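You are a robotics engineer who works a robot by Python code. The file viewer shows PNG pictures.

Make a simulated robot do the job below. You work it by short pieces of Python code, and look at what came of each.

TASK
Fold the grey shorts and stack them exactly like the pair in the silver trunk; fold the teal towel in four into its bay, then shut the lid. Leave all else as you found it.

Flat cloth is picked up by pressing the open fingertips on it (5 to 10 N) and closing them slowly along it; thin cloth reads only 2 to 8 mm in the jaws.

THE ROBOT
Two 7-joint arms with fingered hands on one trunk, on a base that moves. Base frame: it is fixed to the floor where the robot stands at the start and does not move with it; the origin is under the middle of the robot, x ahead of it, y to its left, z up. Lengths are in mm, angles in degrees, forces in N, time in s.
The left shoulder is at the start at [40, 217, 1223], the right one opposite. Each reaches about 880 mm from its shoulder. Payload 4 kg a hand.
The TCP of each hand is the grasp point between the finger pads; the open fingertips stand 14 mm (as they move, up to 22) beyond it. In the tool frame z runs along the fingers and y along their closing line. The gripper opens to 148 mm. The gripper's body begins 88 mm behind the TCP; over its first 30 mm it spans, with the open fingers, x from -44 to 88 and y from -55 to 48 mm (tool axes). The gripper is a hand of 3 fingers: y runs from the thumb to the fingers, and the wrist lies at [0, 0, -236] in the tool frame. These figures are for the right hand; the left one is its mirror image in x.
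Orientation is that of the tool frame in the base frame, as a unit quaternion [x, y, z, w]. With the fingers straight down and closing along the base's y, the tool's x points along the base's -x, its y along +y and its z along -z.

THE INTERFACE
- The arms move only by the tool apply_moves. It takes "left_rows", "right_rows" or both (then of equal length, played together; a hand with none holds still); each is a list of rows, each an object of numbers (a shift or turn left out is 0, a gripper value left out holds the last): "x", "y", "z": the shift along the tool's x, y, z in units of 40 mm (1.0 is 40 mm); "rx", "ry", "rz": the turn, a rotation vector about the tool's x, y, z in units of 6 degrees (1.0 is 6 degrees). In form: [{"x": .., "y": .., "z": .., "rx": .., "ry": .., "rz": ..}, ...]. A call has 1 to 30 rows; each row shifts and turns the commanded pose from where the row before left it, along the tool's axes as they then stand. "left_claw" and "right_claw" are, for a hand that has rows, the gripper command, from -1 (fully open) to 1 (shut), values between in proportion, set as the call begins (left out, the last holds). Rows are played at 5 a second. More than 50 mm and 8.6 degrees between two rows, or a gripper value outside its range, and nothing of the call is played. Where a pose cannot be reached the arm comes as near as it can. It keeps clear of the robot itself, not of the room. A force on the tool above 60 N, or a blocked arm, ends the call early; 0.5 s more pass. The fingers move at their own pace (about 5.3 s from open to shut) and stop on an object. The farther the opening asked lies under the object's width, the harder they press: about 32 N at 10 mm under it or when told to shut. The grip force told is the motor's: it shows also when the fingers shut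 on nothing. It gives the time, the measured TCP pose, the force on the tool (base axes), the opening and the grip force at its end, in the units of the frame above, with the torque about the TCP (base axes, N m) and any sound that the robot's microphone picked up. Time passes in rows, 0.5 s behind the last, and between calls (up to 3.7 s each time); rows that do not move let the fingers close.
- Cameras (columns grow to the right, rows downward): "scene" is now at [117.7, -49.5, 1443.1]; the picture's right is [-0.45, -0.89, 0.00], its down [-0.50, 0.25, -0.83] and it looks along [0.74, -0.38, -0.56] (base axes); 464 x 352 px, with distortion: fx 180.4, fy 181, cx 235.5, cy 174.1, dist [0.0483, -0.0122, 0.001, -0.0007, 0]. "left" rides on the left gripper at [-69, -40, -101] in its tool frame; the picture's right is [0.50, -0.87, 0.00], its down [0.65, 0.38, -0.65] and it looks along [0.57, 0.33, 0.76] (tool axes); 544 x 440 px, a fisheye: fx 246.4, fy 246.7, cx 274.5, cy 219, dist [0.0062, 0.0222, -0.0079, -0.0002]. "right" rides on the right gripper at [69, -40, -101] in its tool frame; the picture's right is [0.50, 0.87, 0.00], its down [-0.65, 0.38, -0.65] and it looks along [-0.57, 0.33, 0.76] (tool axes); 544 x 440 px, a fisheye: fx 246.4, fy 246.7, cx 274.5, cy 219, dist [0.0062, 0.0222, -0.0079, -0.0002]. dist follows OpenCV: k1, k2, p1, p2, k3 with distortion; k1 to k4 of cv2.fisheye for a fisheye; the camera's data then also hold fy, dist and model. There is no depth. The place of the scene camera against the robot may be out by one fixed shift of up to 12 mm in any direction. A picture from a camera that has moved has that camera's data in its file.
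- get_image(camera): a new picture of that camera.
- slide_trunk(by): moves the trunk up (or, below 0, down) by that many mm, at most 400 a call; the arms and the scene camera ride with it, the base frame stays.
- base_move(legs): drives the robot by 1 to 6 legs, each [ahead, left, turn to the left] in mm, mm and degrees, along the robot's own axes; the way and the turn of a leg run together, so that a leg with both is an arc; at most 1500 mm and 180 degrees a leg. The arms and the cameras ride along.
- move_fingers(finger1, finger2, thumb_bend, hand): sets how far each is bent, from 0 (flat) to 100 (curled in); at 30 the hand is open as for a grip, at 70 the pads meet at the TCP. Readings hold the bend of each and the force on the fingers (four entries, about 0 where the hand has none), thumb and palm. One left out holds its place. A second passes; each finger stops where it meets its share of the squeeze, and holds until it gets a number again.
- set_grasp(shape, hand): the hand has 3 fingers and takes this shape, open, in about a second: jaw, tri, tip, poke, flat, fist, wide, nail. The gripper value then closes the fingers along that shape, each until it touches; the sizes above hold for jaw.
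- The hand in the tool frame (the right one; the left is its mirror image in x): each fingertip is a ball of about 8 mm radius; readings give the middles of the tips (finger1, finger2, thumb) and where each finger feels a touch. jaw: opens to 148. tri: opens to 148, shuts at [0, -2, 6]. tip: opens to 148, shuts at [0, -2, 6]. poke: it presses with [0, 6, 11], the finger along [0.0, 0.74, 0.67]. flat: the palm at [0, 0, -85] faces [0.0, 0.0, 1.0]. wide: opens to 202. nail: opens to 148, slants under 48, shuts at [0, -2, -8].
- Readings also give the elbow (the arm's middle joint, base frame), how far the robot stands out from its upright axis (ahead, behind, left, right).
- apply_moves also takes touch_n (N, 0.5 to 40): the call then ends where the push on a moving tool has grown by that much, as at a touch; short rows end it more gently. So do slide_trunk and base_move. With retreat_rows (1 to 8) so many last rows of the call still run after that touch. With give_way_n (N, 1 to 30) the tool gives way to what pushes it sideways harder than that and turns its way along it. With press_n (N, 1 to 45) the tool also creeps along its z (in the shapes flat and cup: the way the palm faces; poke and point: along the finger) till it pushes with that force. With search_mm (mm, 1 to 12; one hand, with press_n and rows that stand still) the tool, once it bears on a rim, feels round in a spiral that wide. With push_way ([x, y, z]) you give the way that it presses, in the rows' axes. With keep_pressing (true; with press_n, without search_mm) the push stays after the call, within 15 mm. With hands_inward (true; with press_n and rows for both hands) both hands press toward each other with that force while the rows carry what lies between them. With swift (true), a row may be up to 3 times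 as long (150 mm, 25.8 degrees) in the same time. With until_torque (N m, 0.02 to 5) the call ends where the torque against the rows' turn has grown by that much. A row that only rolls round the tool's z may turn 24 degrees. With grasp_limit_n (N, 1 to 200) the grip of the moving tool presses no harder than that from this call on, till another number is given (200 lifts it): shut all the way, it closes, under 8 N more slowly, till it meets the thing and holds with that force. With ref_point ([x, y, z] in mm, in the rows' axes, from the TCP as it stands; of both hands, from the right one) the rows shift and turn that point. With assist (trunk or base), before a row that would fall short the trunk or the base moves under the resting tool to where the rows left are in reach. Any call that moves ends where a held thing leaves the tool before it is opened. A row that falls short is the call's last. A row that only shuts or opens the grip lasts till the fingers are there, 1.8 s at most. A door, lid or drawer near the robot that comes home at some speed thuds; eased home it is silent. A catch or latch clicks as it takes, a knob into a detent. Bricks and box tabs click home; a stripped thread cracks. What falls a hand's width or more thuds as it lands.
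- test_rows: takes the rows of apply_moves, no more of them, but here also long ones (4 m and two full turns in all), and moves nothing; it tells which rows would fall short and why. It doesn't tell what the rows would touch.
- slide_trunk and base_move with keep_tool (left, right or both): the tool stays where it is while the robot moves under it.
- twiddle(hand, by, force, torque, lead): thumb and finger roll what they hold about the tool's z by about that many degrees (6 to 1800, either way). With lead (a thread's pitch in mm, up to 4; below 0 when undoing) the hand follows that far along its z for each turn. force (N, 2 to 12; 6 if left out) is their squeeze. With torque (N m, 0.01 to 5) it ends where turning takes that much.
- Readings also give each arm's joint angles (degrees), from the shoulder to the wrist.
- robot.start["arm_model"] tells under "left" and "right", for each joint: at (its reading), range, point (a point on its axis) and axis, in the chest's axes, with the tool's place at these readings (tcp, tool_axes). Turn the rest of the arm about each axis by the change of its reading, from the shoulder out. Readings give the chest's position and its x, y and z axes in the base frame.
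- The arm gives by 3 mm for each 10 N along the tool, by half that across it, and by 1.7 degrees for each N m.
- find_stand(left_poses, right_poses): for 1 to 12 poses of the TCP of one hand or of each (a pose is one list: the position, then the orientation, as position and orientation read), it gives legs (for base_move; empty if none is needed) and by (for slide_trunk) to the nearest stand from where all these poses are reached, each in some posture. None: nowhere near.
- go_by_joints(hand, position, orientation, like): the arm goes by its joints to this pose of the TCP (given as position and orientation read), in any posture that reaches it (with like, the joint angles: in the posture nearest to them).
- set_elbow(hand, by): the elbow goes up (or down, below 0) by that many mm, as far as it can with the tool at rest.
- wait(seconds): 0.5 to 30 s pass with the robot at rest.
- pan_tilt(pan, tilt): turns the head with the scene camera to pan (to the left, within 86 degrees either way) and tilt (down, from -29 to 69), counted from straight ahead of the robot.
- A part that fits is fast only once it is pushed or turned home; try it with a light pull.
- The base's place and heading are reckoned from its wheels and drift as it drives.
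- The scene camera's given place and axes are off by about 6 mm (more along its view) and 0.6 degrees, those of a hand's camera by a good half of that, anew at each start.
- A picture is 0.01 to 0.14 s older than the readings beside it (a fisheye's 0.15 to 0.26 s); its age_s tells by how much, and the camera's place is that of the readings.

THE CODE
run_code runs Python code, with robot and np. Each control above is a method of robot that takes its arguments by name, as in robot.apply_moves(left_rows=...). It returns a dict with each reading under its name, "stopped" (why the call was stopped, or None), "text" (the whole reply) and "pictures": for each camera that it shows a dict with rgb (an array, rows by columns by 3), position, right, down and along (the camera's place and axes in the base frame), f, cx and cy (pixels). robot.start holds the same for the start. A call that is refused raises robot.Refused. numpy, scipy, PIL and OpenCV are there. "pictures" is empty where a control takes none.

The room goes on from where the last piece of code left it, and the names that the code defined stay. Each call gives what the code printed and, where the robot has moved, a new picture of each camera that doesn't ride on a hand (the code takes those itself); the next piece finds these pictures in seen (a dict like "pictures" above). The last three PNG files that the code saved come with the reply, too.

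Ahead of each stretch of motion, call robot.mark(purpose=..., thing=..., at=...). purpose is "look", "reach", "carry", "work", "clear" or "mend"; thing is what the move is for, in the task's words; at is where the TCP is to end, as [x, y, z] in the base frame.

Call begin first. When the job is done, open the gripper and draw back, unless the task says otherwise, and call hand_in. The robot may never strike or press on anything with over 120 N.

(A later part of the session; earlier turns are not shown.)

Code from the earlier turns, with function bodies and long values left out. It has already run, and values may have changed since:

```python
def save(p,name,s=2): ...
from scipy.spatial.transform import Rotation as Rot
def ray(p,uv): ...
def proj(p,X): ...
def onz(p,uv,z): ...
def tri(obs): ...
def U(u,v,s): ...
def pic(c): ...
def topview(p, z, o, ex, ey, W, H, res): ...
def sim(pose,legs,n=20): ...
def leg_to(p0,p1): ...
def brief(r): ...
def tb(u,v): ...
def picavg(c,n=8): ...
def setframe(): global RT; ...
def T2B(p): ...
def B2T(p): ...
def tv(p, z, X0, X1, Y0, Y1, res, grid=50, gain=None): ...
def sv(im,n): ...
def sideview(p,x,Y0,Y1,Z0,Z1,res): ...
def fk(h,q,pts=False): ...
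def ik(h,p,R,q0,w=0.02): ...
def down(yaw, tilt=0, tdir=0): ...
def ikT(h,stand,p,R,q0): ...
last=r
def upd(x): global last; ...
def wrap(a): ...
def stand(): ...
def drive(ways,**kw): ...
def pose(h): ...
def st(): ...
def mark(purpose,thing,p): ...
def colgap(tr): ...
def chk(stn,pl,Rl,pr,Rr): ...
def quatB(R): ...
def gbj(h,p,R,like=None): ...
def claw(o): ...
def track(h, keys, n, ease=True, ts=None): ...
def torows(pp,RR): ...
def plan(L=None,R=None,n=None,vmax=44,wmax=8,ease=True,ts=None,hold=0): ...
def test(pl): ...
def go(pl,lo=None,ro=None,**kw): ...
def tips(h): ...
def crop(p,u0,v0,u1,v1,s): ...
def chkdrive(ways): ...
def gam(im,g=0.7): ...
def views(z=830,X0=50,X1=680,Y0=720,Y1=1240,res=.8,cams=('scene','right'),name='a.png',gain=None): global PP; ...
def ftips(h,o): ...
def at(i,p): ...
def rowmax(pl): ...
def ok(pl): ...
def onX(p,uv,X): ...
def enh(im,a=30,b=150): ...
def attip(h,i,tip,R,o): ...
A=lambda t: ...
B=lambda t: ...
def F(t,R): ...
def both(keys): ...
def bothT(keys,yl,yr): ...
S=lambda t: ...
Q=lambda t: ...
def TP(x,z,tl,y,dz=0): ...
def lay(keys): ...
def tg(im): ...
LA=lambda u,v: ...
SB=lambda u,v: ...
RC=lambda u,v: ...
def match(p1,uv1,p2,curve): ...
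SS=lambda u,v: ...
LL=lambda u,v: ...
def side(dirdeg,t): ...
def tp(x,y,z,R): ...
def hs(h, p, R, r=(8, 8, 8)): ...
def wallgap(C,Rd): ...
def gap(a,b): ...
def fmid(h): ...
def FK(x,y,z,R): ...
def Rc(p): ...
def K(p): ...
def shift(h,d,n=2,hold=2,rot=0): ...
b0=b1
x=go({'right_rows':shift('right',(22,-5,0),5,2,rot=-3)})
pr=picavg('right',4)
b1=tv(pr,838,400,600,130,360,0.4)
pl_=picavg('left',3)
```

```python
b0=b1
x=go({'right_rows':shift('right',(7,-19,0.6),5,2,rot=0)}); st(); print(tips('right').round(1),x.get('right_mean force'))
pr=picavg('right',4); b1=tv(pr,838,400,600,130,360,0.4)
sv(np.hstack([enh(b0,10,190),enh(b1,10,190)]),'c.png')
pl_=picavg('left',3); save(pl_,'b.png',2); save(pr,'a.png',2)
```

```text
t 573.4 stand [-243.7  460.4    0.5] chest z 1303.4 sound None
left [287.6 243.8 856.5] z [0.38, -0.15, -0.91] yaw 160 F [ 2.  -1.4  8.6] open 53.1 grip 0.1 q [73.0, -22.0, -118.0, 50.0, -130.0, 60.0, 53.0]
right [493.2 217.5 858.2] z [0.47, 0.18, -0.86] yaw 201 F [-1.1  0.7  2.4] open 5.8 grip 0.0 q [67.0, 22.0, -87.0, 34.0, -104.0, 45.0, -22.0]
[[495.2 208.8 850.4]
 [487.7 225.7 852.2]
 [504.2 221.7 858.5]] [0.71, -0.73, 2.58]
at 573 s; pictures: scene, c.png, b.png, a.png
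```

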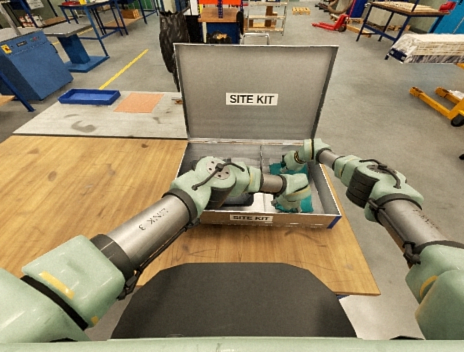

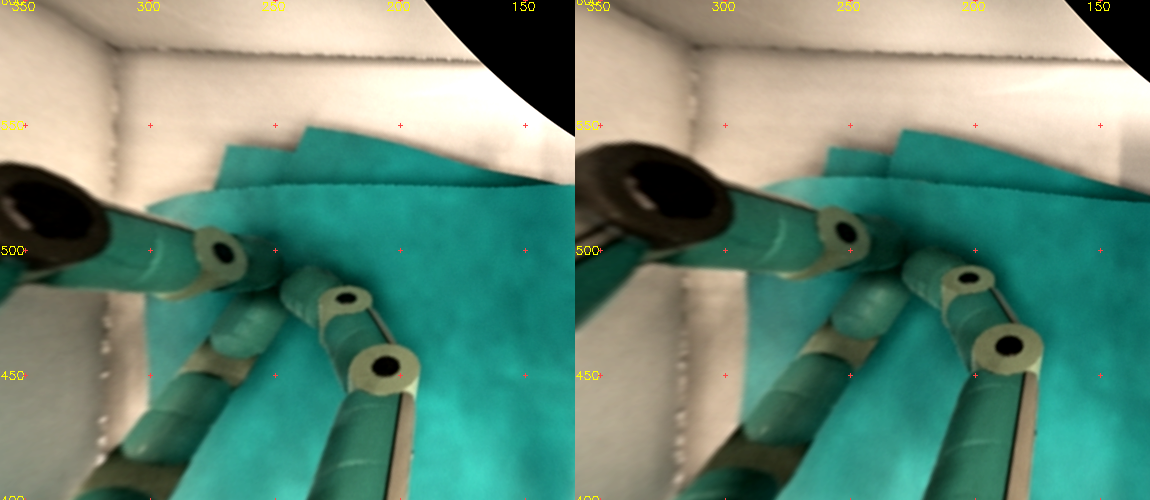

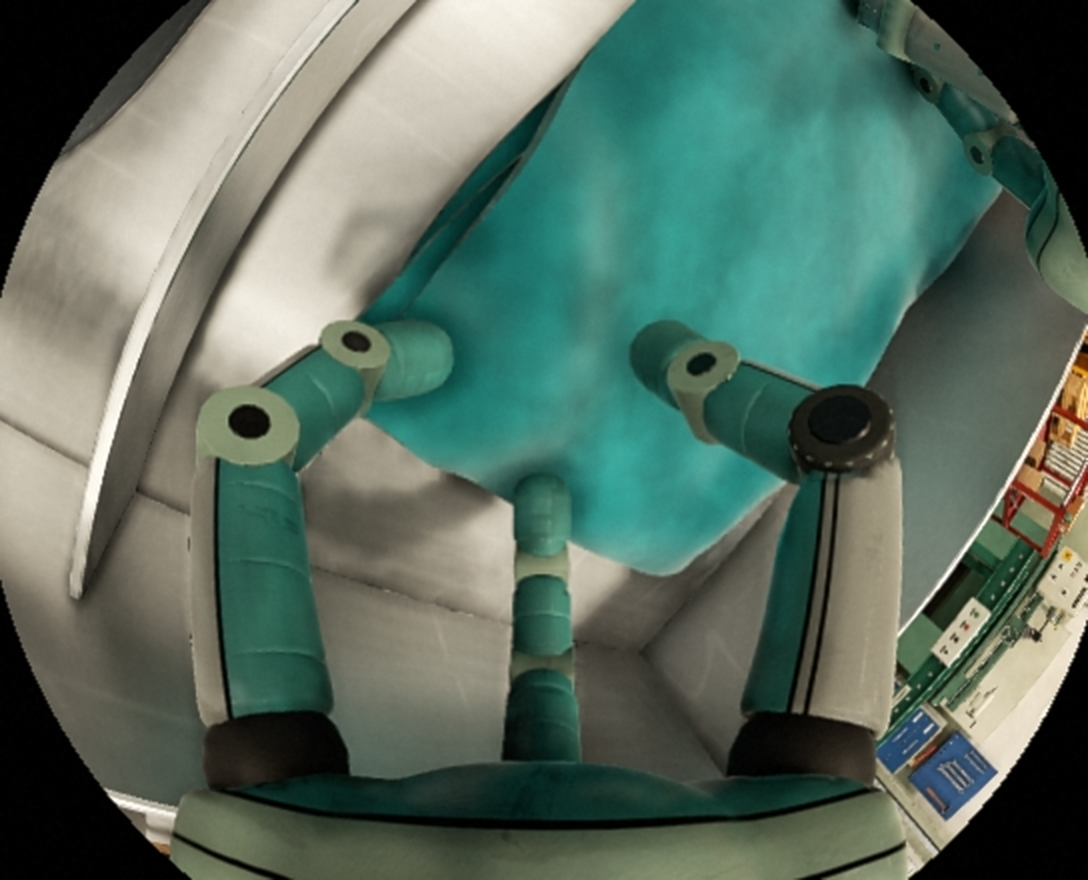

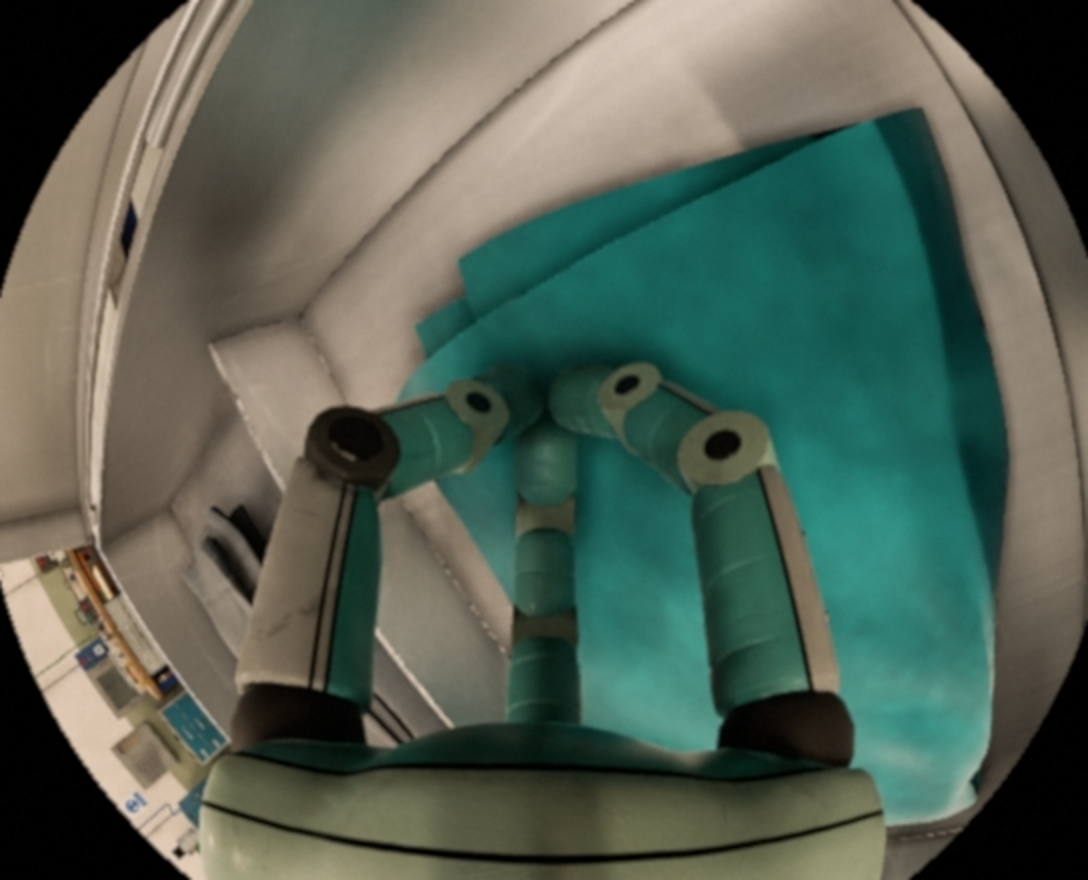

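```python
pr=picavg('right',8); pl_=picavg('left',6)
sv(np.hstack([enh(tv(pr,838,200,600,60,360,0.4),10,170),enh(tv(pl_,842,200,600,60,360,0.4),10,200)]),'c.png')
sv(enh(crop(pr,190,40,520,230,4),10,150),'a.png')
sv(enh(crop(pl_,170,0,330,200,6),10,170),'b.png')
```

```text
at 573 s; pictures: c.png, a.png, b.png
```

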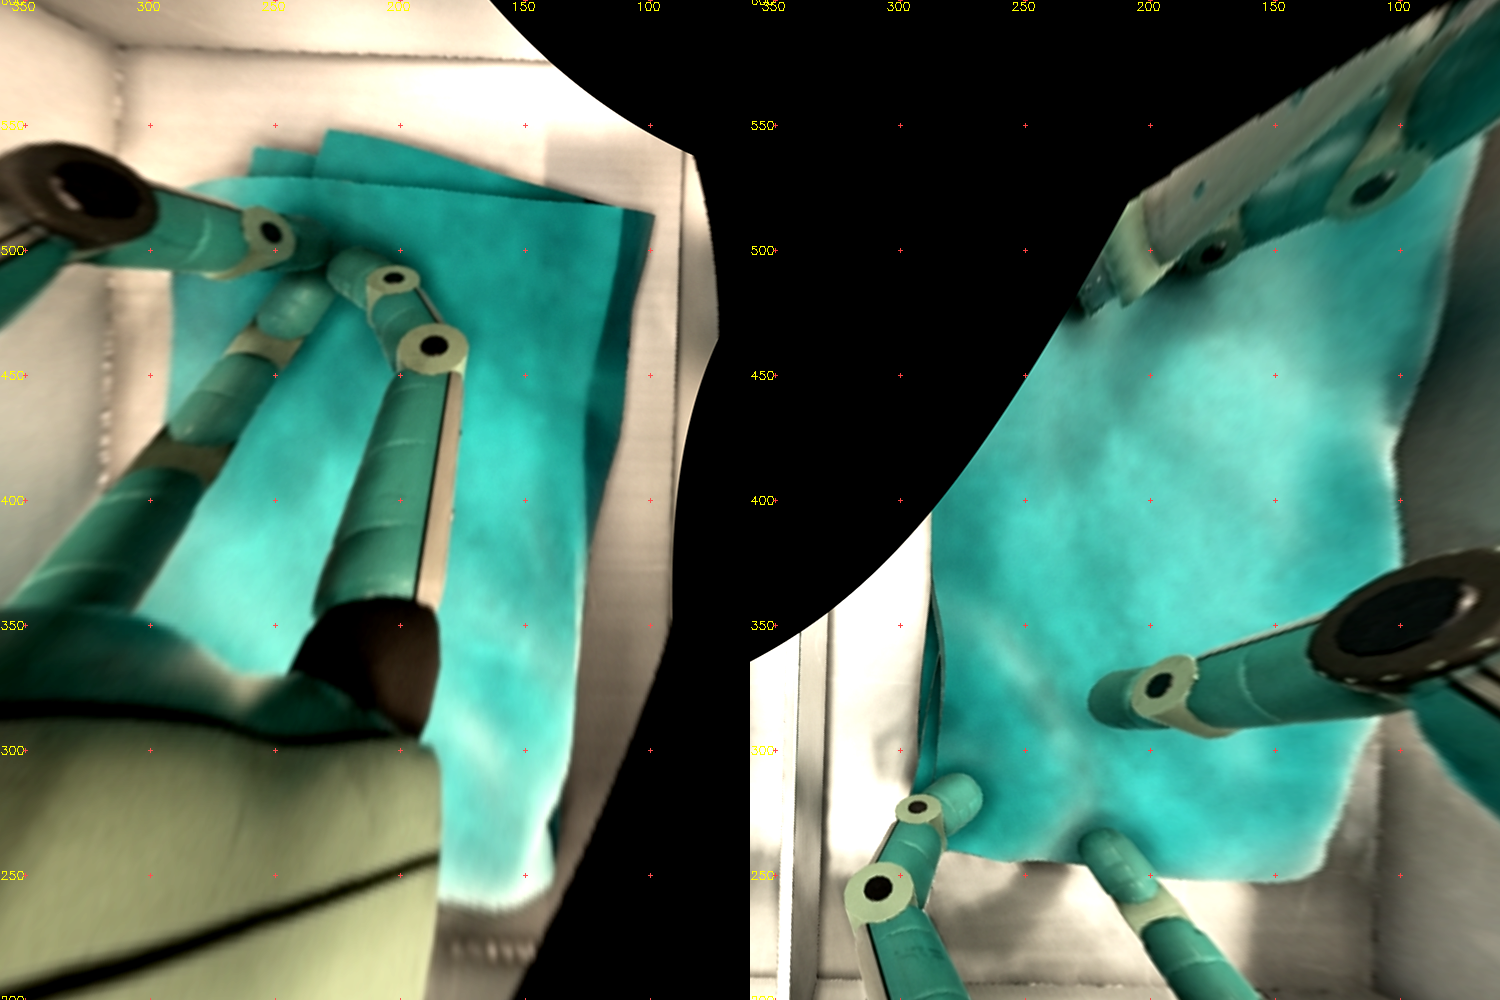

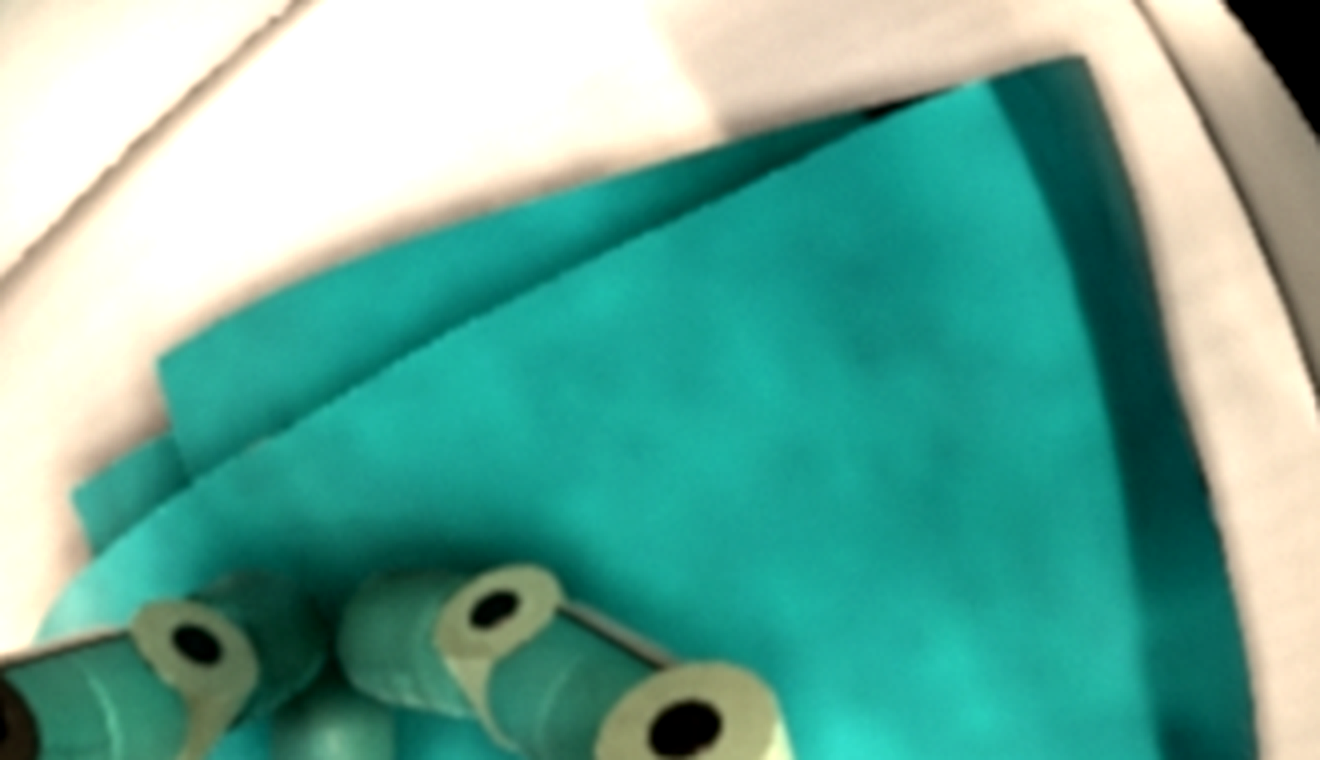

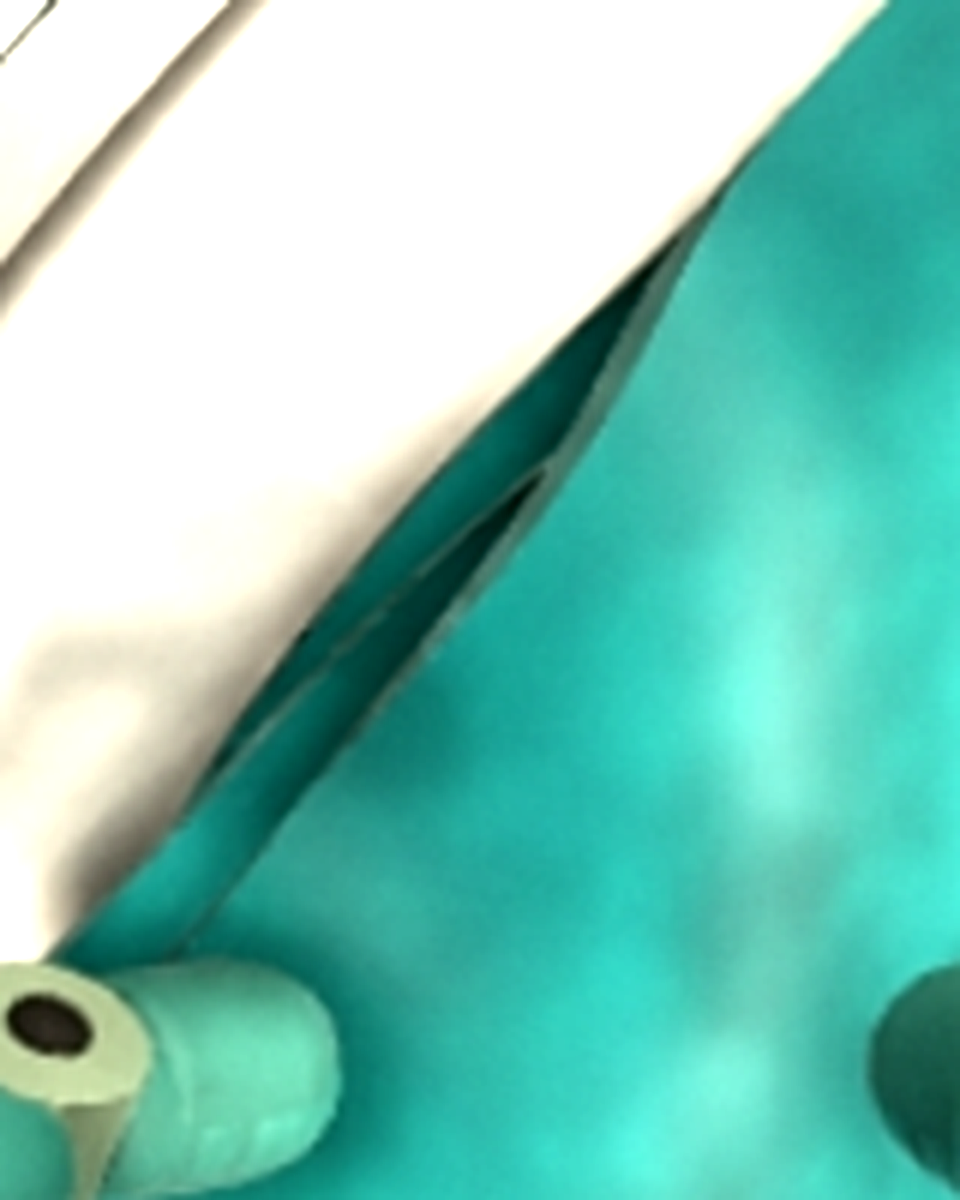

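```python
mark('reach','teal towel: exposed lower layers at its back edge',(535,205,860))
pl=plan(R=[(pose('right')[0]+[0,0,9],None),FK(500,210,868,down(197,35,16))],n=4)
if ok(pl):
    x=go(pl); st(); print(tips('right').round(1))
    pr=picavg('right',6); pl_=picavg('left',4)
    sv(np.hstack([enh(tv(pr,838,200,600,60,360,0.4),10,170),enh(tv(pl_,842,200,600,60,360,0.4),10,200)]),'c.png')
    save(pr,'a.png',2)
    ps=picavg('scene',4); sv(tv(ps,820,-100,200,-100,900,1.0),'b.png')
```

```text
rows {'right_rows': 4} {'right_rows': (np.float64(8.5), np.float64(2.5))} 
t 575.8 stand [-243.8  460.3    0.5] chest z 1303.4 sound None
left [287.5 244.1 856.5] z [0.38, -0.15, -0.91] yaw 160 F [ 1.  -0.4  9.1] open 52.5 grip 0.1 q [73.0, -22.0, -118.0, 51.0, -130.0, 60.0, 53.0]
right [499.5 211.1 876.4] z [0.55, 0.16, -0.82] yaw 197 F [ 1.  -0.4  0.9] open 4.3 grip 0.0 q [68.0, 26.0, -89.0, 45.0, -112.0, 40.0, -4.0]
[[501.5 202.4 868.6]
 [496.4 219.4 868.5]
 [510.6 214.5 877.6]]
at 576 s; pictures: scene, c.png, a.png, b.png
```

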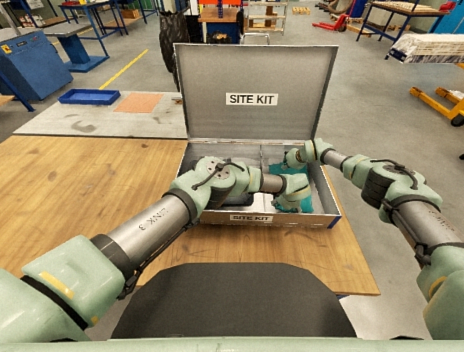

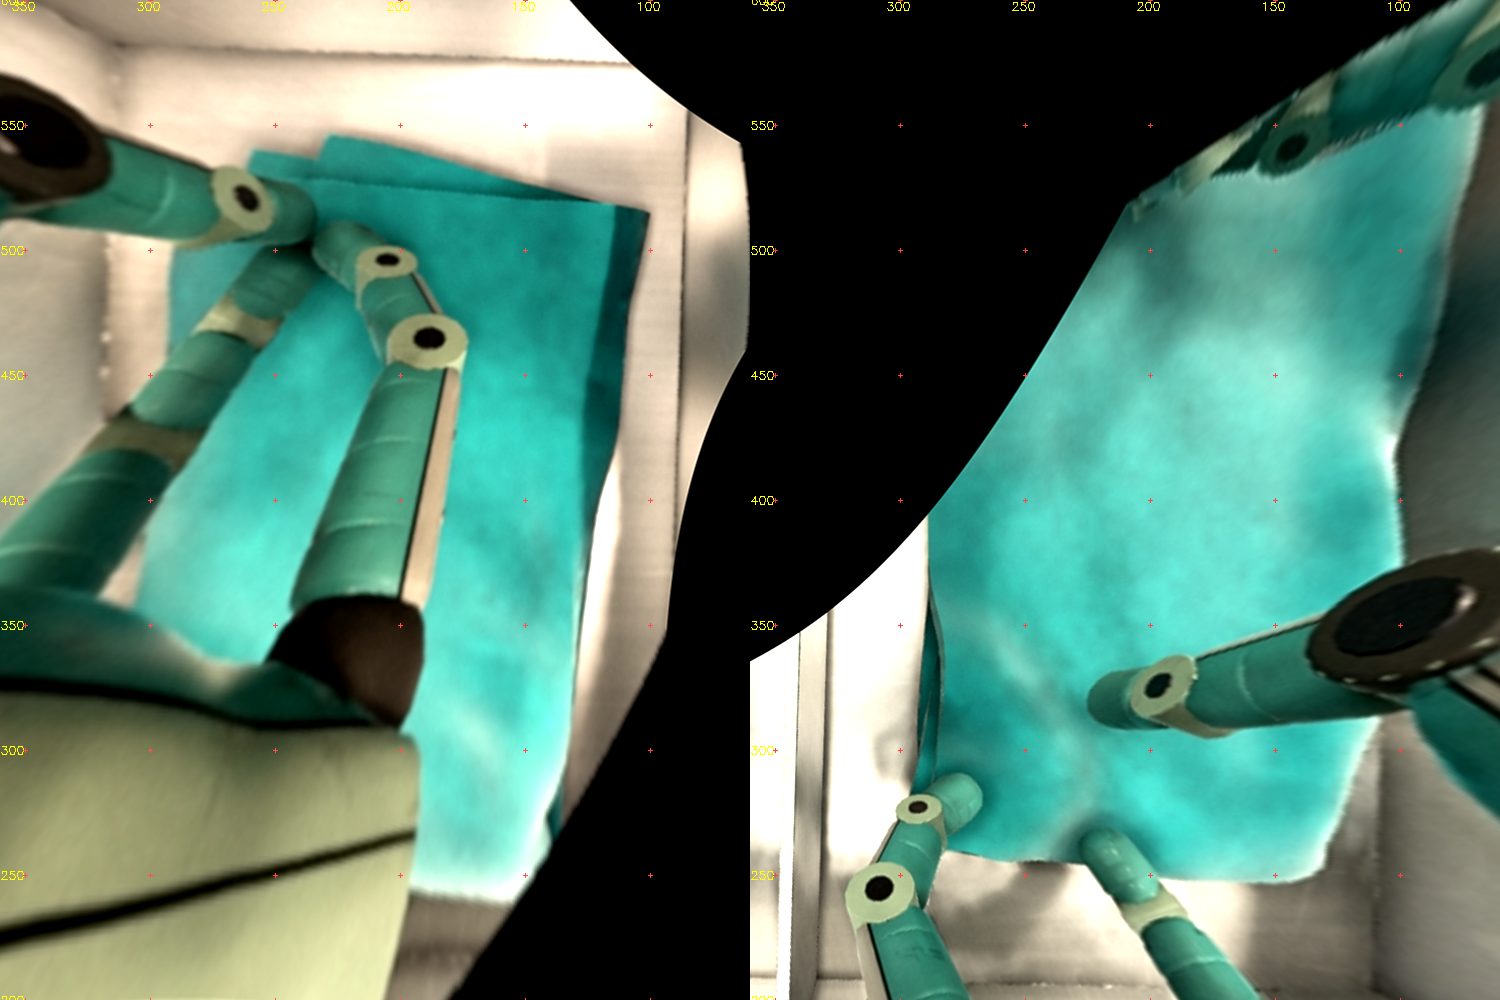

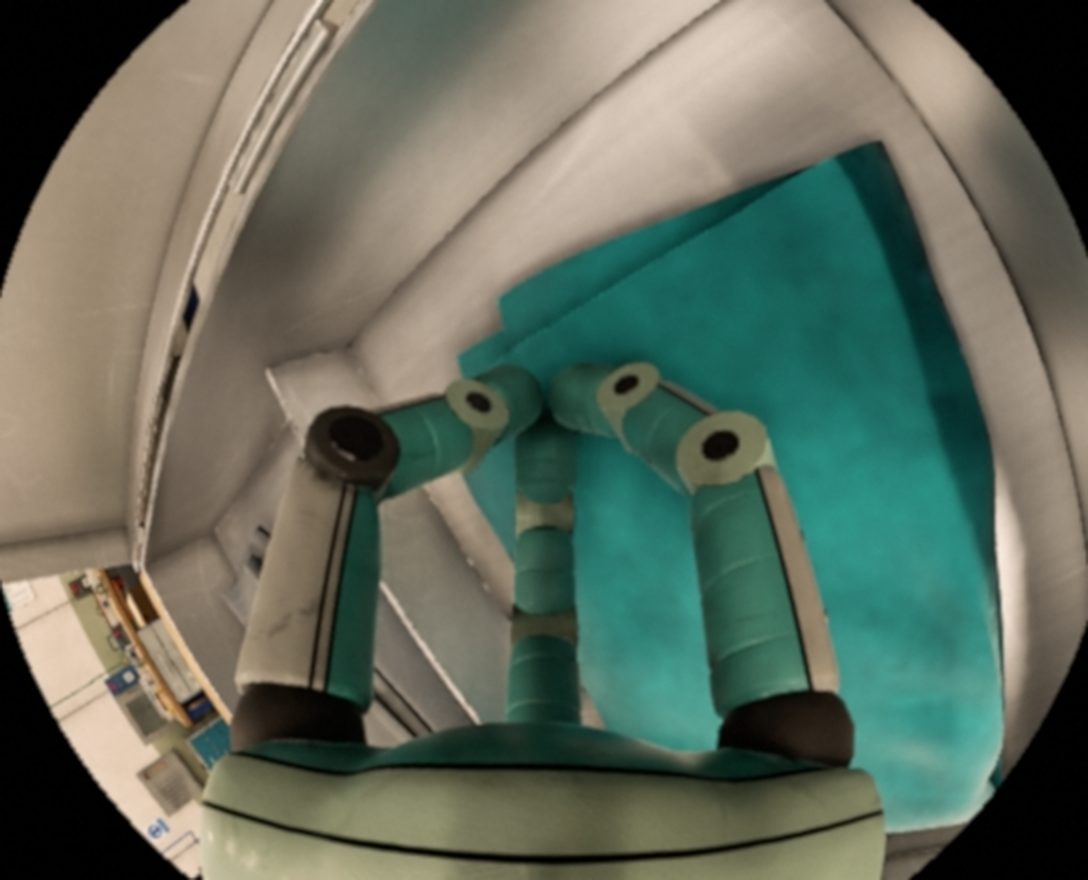

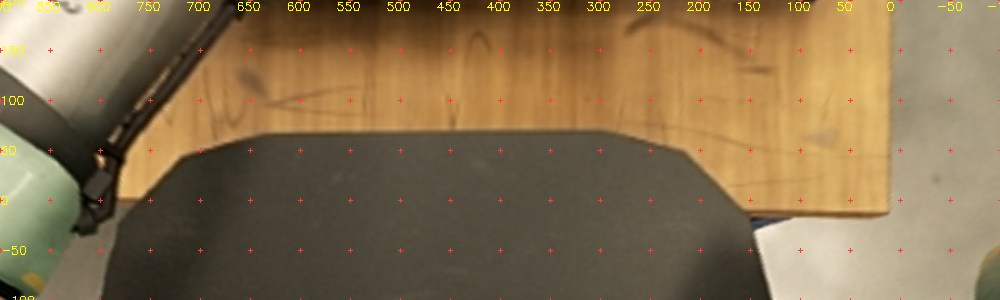

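```python
print(colgap(np.array([stand()])))
for Z in (1303,1230,1180):
  for tilt,td in ((36,0),(40,0),(40,10),(43,0),(40,-10)):
    R=down(180+td,tilt,td)
    o_=[]
    for y in (208,245):
        p,_=FK(537,y,846,R); q,e=ikT('right',(*stand(),Z),p,R,last['right_joint angles'])[:2]; o_+= [q.round(),round(e,1)]
    s_=hs('right',p,R); print(Z,tilt,td,*o_,round(wallgap(*s_)),round((s_[0][3:,2]-s_[1][3:]).min()-841))
```

```text
22.520297781337053
1303 36 0 [  65.    8.  -77.   11. -116.   35.   -4.] 7.0 [  66.    5.  -88.   11. -111.   35.    3.] 6.2 7 -1
1303 40 0 [  65.    9.  -85.   11. -109.   30.   -1.] 0.9 [  65.    6.  -88.   13. -114.   31.    9.] 0.1 12 -2
1303 40 10 [  64.   11.  -74.   11. -101.   32.  -27.] 4.1 [  64.    8.  -78.   11. -103.   31.  -20.] 2.1 12 -2
1303 43 0 [  64.   14.  -88.   24. -122.   28.   19.] 0.0 [  64.   12.  -89.   26. -130.   30.   28.] 0.0 15 -2
1303 40 -10 [  65.    6.  -89.   11. -123.   32.   23.] 1.8 [  65.    3.  -94.   11. -124.   33.   29.] 2.0 12 -2
1230 36 0 [  73.   20.  -92.   37. -122.   46.   16.] 0.0 [  73.   17.  -93.   38. -126.   47.   21.] 0.0 7 -1
1230 40 0 [  71.   23.  -90.   44. -132.   43.   26.] 0.0 [  71.   20.  -90.   44. -136.   46.   30.] 0.0 12 -2
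1230 40 10 [  71.   24.  -88.   41. -116.   39.    4.] 0.0 [  71.   21.  -90.   43. -122.   40.   12.] 0.0 12 -2
1230 43 0 [  69.   24.  -86.   48. -140.   43.   31.] 0.0 [  69.   21.  -87.   48. -145.   45.   35.] 0.0 15 -2
1230 40 -10 [  72.   20.  -91.   43. -142.   50.   40.] 0.0 [  72.   17.  -92.   43. -144.   52.   43.] 0.0 12 -2
1180 36 0 [  78.   24.  -93.   46. -125.   52.   19.] 0.0 [  78.   21.  -94.   46. -128.   54.   24.] 0.0 7 -1
1180 40 0 [  76.   26.  -91.   52. -134.   50.   27.] 0.0 [  76.   23.  -91.   52. -137.   52.   31.] 0.0 12 -2
1180 40 10 [  76.   28.  -90.   49. -120.   45.    8.] 0.0 [  76.   25.  -91.   51. -125.   46.   15.] 0.0 12 -2
1180 43 0 [  74.   28.  -88.   55. -141.   49.   31.] 0.0 [  74.   25.  -88.   56. -145.   52.   35.] 0.0 15 -2
1180 40 -10 [  77.   24.  -92.   51. -142.   56.   40.] 0.0 [  77.   20.  -93.   51. -145.   59.   43.] 0.0 12 -2
at 576 s; pictures: none, as the robot has not moved
```

```python
for Z in (1180,1150,1120):
  q,e=ikT('left',(*stand(),Z),*pose('left'),last['left_joint angles'])[:2]; print(Z,'L',q.round(),round(e,1))
  for tilt,td in ((30,-10),(33,-10),(35,-10)):
    R=down(180+td,tilt,td); o_=[]
    for y in (204,240):
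        p=np.array([535,y,846.])-R@[0,10.5,6]; q,e=ikT('right',(*stand(),Z),p,R,last['right_joint angles'])[:2]; o_+= [q.round(),round(e,1)]
    s_=hs('right',p,R,(21,21,8)); print('   ',tilt,td,*o_,round(wallgap(*s_)),round((s_[0][3:,2]-s_[1][3:]).min()-842,1),round(gap(s_,hs('left',*pose('left'),(34,)*3))))
```

```text
1180 L [  88.  -19. -112.   64. -125.   70.   53.] 0.0
    30 -10 [  80.   15.  -96.   29. -119.   60.   15.] 0.0 [  80.   12.  -97.   29. -121.   61.   19.] 0.0 -2 -0.3 76
    33 -10 [  80.   19.  -96.   38. -125.   58.   24.] 0.0 [  80.   15.  -97.   38. -127.   59.   28.] 0.0 2 -0.8 63
    35 -10 [  79.   20.  -96.   42. -129.   57.   29.] 0.0 [  80.   17.  -96.   42. -131.   58.   33.] 0.0 4 -1.1 55
1150 L [  92.  -19. -110.   66. -123.   72.   52.] 0.0
    30 -10 [  83.   17.  -97.   34. -120.   63.   17.] 0.0 [  83.   14.  -98.   34. -121.   64.   21.] 0.0 -2 -0.3 76
    33 -10 [  83.   20.  -97.   42. -125.   61.   25.] 0.0 [  83.   17.  -98.   42. -127.   62.   28.] 0.0 2 -0.8 63
    35 -10 [  82.   22.  -96.   46. -129.   60.   29.] 0.0 [  83.   19.  -97.   46. -131.   62.   32.] 0.0 4 -1.1 55
1120 L [  95.  -18. -108.   68. -121.   75.   50.] 0.0
    30 -10 [  86.   18.  -97.   37. -120.   66.   17.] 0.0 [  87.   15.  -98.   37. -121.   67.   21.] 0.0 -2 -0.3 76
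    33 -10 [  86.   21.  -97.   44. -125.   64.   24.] 0.0 [  86.   18.  -98.   44. -127.   65.   28.] 0.0 2 -0.8 63
    35 -10 [  86.   23.  -97.   48. -129.   63.   28.] 0.0 [  86.   20.  -98.   48. -130.   65.   32.] 0.0 4 -1.1 55
at 576 s; pictures: none, as the robot has not moved
```

```python
x=upd(robot.slide_trunk(by=-140,keep_tool='both')); st()
x=upd(robot.move_fingers(finger1=63,finger2=63,thumb_bend=88,hand='right')); print(last['right_bend'],last['right_fingertips'],tips('right').round(1),tips('left').round(1))
pr=picavg('right',3); save(pr,'a.png',2)
ps=picavg('scene',6); save(ps,'b.png',2)
```

```text
t 578.5 stand [-243.7  460.4    0.5] chest z 1162.5 sound None
left [287.4 244.1 856.7] z [0.38, -0.15, -0.91] yaw 160 F [ 1.3 -0.3  7.7] open 52.8 grip 0.0 q [92.0, -18.0, -111.0, 68.0, -125.0, 72.0, 54.0]
right [498.1 211.4 878.1] z [0.55, 0.16, -0.82] yaw 197 F [ 0.7 -0.4  1.5] open 4.3 grip 0.2 q [83.0, 35.0, -94.0, 64.0, -118.0, 55.0, 4.0]
[63.0, 63.0, 90.0] [[17.9, 11.1, 6.2], [-18.3, 11.0, 6.2], [-0.2, 20.6, -21.2]] [[499.4 192.4 865.3]
 [488.9 227.  865.1]
 [471.6 202.9 882.2]] [[284.9 275.9 843.8]
 [264.5 221.1 844.8]
 [318.7 233.2 865.6]]
at 581 s; pictures: scene, a.png, b.png
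```

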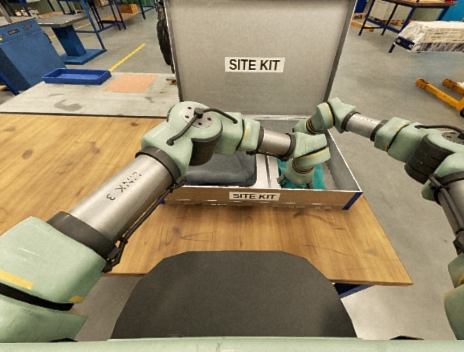

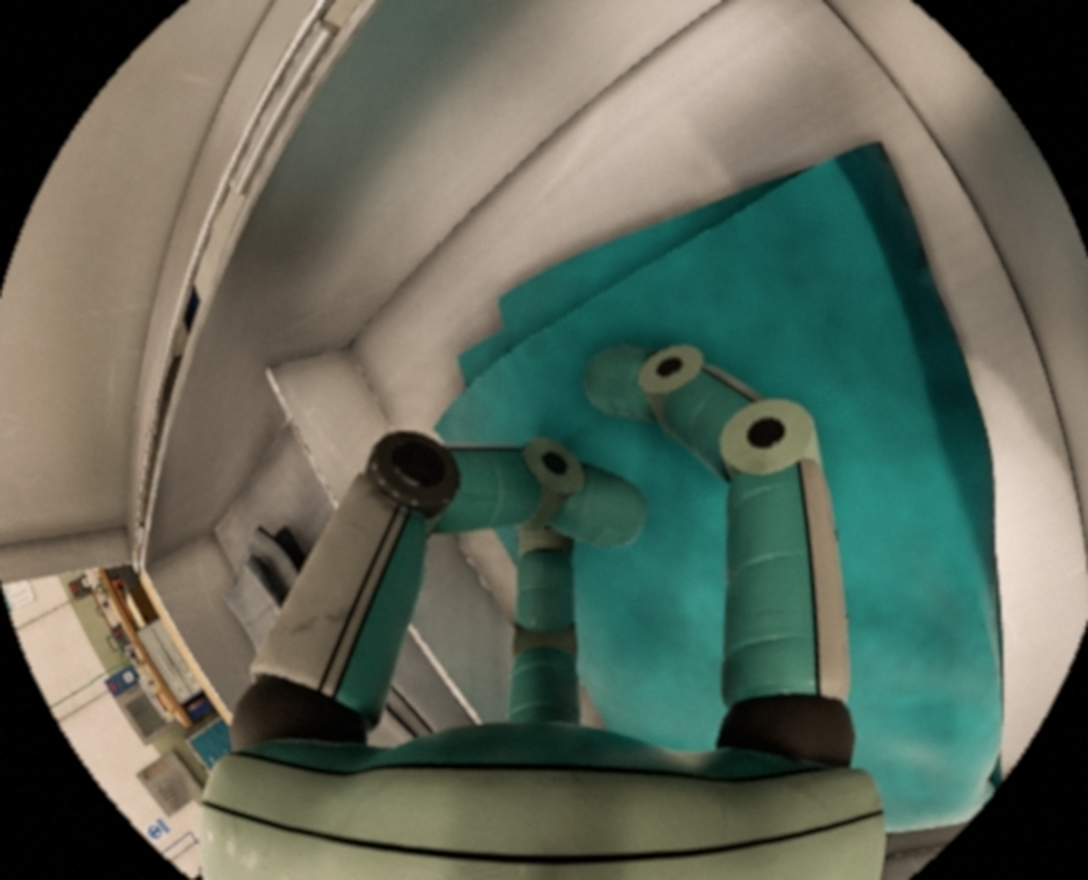

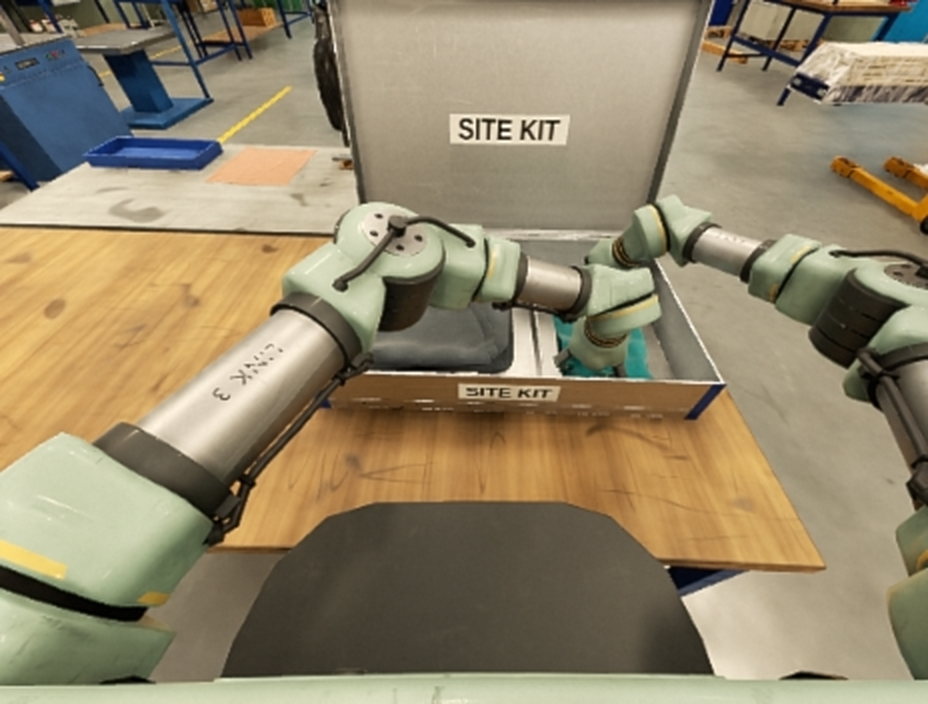

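```python
Rr=down(169,32,-11)
def FK2(x,y,z,R): return (np.array([x,y,z],float)-R@[0,11,6.2],R)
pl=plan(R=[FK2(520,204,866,down(178,33,-2)),FK2(535.5,202,852,Rr)],n=8,hold=2)
if ok(pl):
    x=go(pl); st(); print(tips('right').round(1),x.get('right_mean force'))
    pr=picavg('right',4); save(pr,'a.png',2)
    b0=tv(pr,838,400,600,70,340,0.4); sv(enh(b0,10,170),'c.png')
```

```text
rows {'right_rows': 10} {'right_rows': (np.float64(8.7), np.float64(4.4))} 
t 584.4 stand [-243.8  460.3    0.5] chest z 1162.6 sound None
left [287.4 244.2 856.8] z [0.38, -0.15, -0.91] yaw 160 F [ 1.3 -0.2  9.3] open 52.2 grip 0.1 q [92.0, -18.0, -111.0, 68.0, -125.0, 72.0, 54.0]
right [541.4 200.7 862.7] z [0.52, -0.1, -0.85] yaw 169 F [ 1.2 -0.2  0.9] open 15.9 grip 0.1 q [83.0, 19.0, -96.0, 40.0, -126.0, 63.0, 24.0]
[[531.8 184.3 851.6]
 [539.  219.8 851.6]
 [517.5 206.  867.3]] [-1.0, 0.67, 0.9]
at 584 s; pictures: scene, a.png, c.png
```

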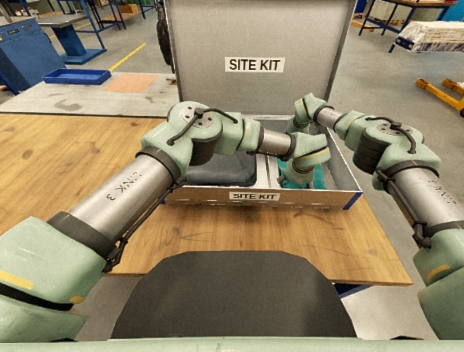

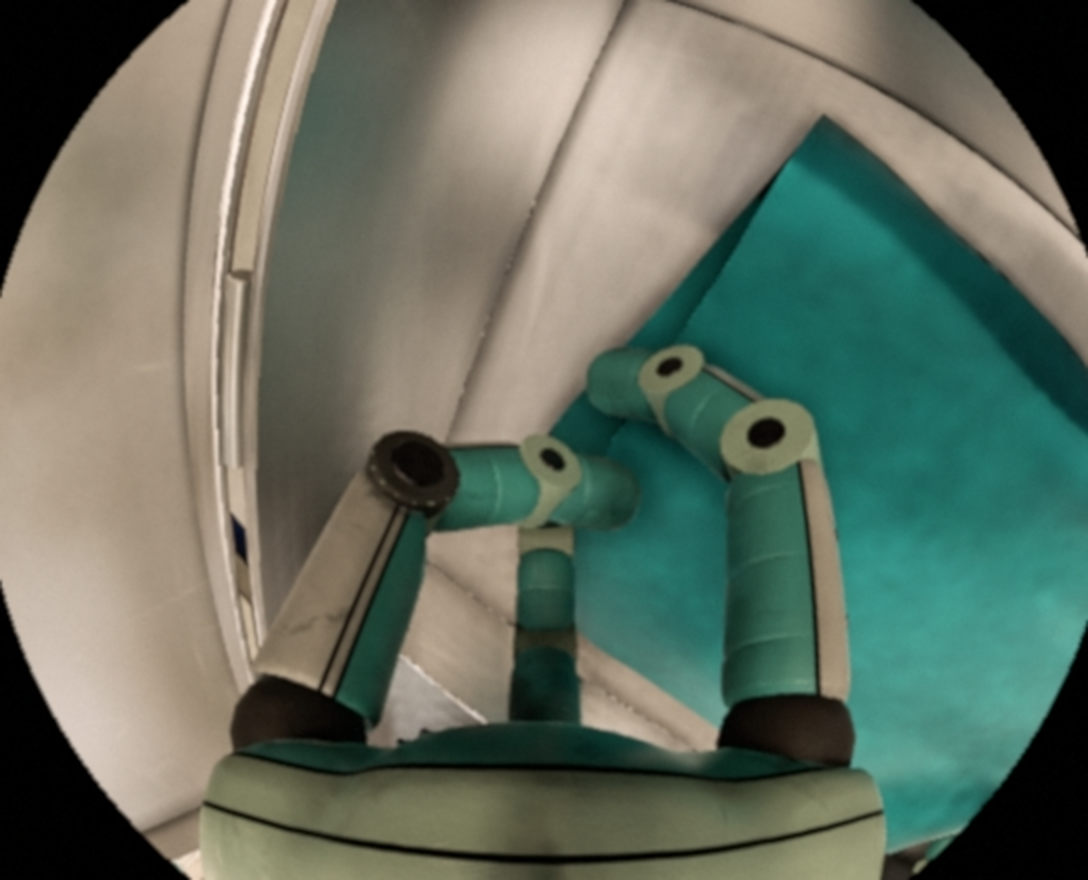

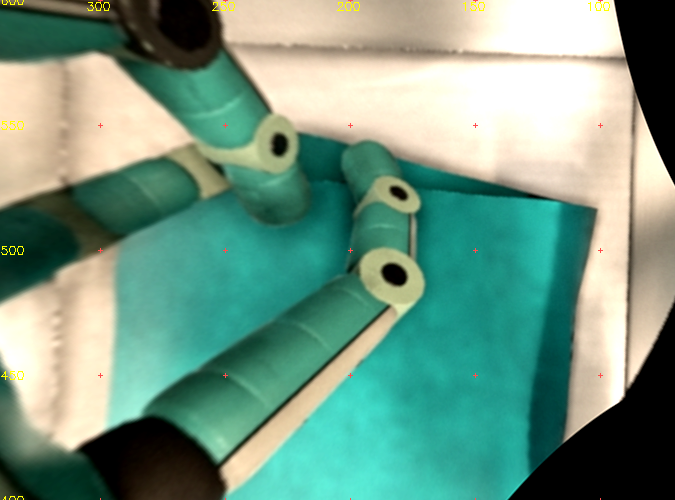

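```python
mark('work','teal towel: draw the lower layers square under the top one',pose('right')[0]+[5,32,-7])
x=go({'right_rows':shift('right',(1.5,0,-7.5),3,2)}); print(tips('right').round(1),x.get('right_mean force'))
if 2.0<x['right_contact_force'][2]<12:
    x=go({'right_rows':shift('right',(2,18,0),5,2,rot=3)}); st(); print(tips('right').round(1),x.get('right_mean force'))
pr=picavg('right',4); save(pr,'a.png',2)
b1=tv(pr,838,400,600,70,340,0.4); sv(np.hstack([enh(b0,10,170),enh(b1,10,170)]),'c.png')
```

```text
[[533.5 184.7 844.6]
 [540.7 220.2 844.6]
 [519.2 206.4 860.3]] [-0.78, 0.67, 1.15]
at 586 s; pictures: scene, a.png, c.png
```

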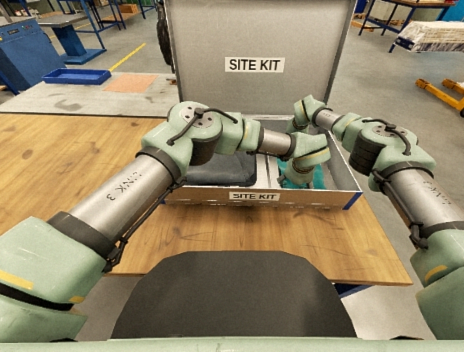

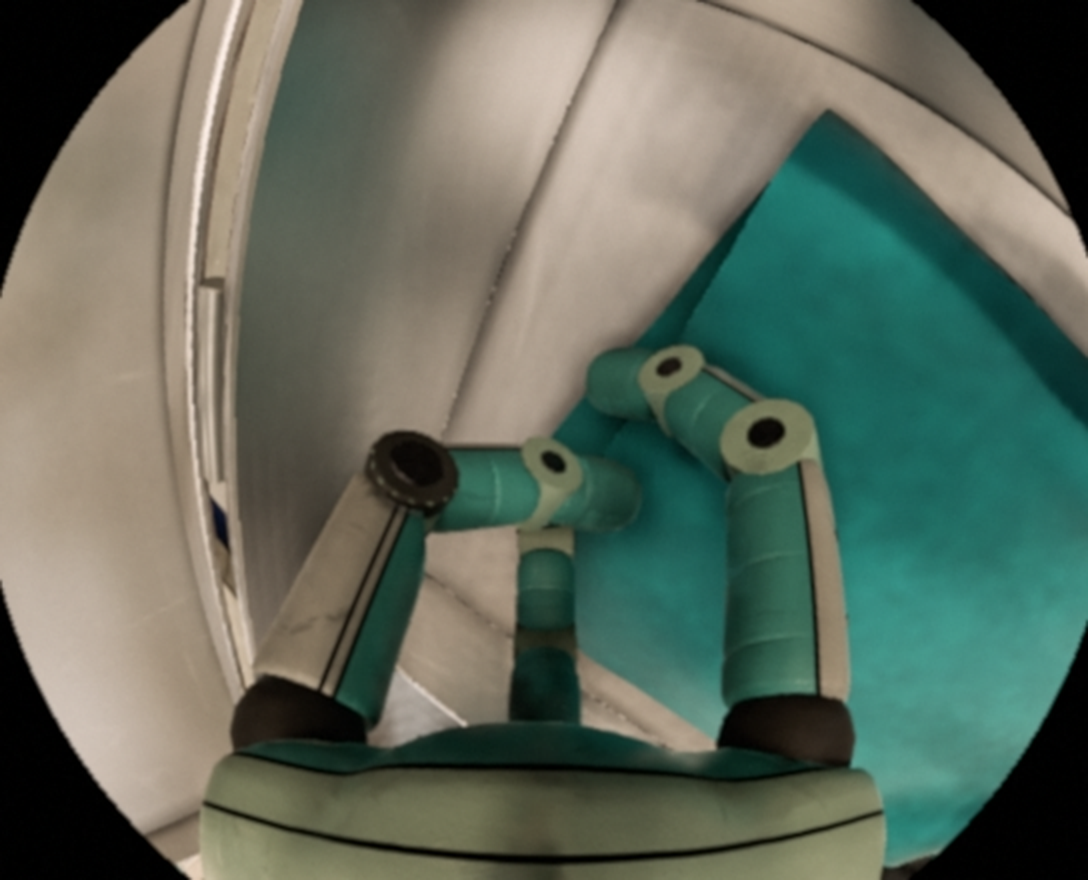

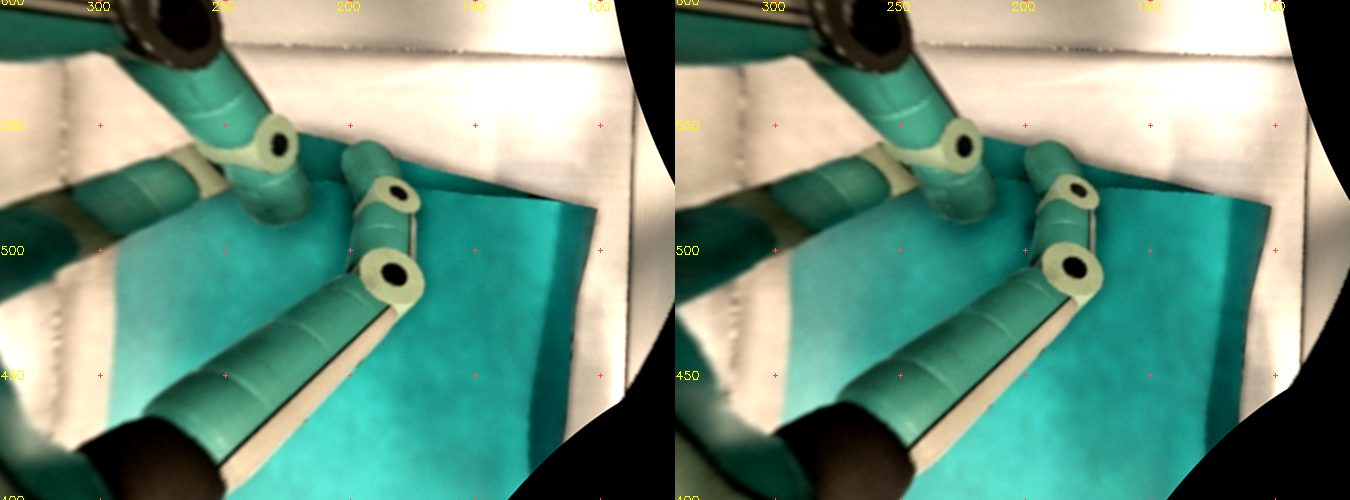

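```python
def toolray(p,uv,h):
    P0=np.array(last[h+'_position']); Rb=Rot.from_quat(last[h+'_orientation']).as_matrix()
    return Rb.T@(p['position']-P0), Rb.T@ray(p,uv)
def joint(uv,d,off):
    c,r=toolray(pr,(uv[0]/2,uv[1]/2),'right'); d=np.array(d,float); n=np.cross([0,0,1.],d)
    if n@c<0: n=-n
    t=(off-n@c)/(n@r); X=c+t*r; return round(X@d,1),round(X[2],1)
f1=[.866,.5,0]; th=[0,-1,0]
for off in (8,10):
    print(off,'f1 bend63',joint((670,367),f1,off),joint((766,432),f1,off+1),'thumb90',joint((552,460),th,off),joint((412,462),th,off+1))
    print('  bend31',joint((843,312),f1,off),joint((871,424),f1,off+1),'bend42',joint((800,326),f1,off),joint((874,425),f1,off+1),'bend 68',joint((626,384),f1,off),joint((721,444),f1,off+1),'thumb 55',joint((362,351),th,off),joint((245,415),th,off+1))
print(last['right_fingertips'])
```

```text
8 f1 bend63 (np.float64(34.6), np.float64(-13.1)) (np.float64(46.4), np.float64(-42.7)) thumb90 (np.float64(3.8), np.float64(-25.4)) (np.float64(31.9), np.float64(-41.8))
  bend31 (np.float64(72.6), np.float64(-19.9)) (np.float64(62.2), np.float64(-50.1)) bend42 (np.float64(63.1), np.float64(-18.4)) (np.float64(62.5), np.float64(-50.5)) bend 68 (np.float64(24.2), np.float64(-12.1)) (np.float64(38.6), np.float64(-41.2)) thumb 55 (np.float64(48.7), np.float64(-17.0)) (np.float64(60.6), np.float64(-46.6))
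10 f1 bend63 (np.float64(34.8), np.float64(-15.9)) (np.float64(46.2), np.float64(-44.6)) thumb90 (np.float64(5.0), np.float64(-27.9)) (np.float64(32.1), np.float64(-43.7))
  bend31 (np.float64(71.5), np.float64(-22.6)) (np.float64(61.5), np.float64(-51.8)) bend42 (np.float64(62.4), np.float64(-21.1)) (np.float64(61.8), np.float64(-52.2)) bend 68 (np.float64(24.7), np.float64(-15.0)) (np.float64(38.6), np.float64(-43.1)) thumb 55 (np.float64(48.4), np.float64(-19.8)) (np.float64(59.9), np.float64(-48.4))
[[17.9, 11.1, 6.2], [-18.3, 11.0, 6.2], [-0.6, 18.3, -16.8]]
at 586 s; pictures: none, as the robot has not moved
```

```python
Rr=down(180,31,2)
t2=np.array(last['right_fingertips'][1])
pl=plan(R=[(np.array([540.5,219,840.5])-Rr@t2,Rr)],n=4,hold=3)
if ok(pl):
    x=go(pl); print(tips('right').round(1),x.get('right_mean force'))
pr=picavg('right',4); save(pr,'a.png',2)
b0=tv(pr,838,400,600,70,340,0.4); sv(enh(b0,10,170),'c.png')
```

```text
rows {'right_rows': 7} {'right_rows': (np.float64(1.8), np.float64(3.5))} 
[[541.  182.2 839.8]
 [541.6 218.9 841.5]
 [522.9 200.4 856.1]] [-0.55, -0.09, 2.76]
at 587 s; pictures: scene, a.png, c.png
```

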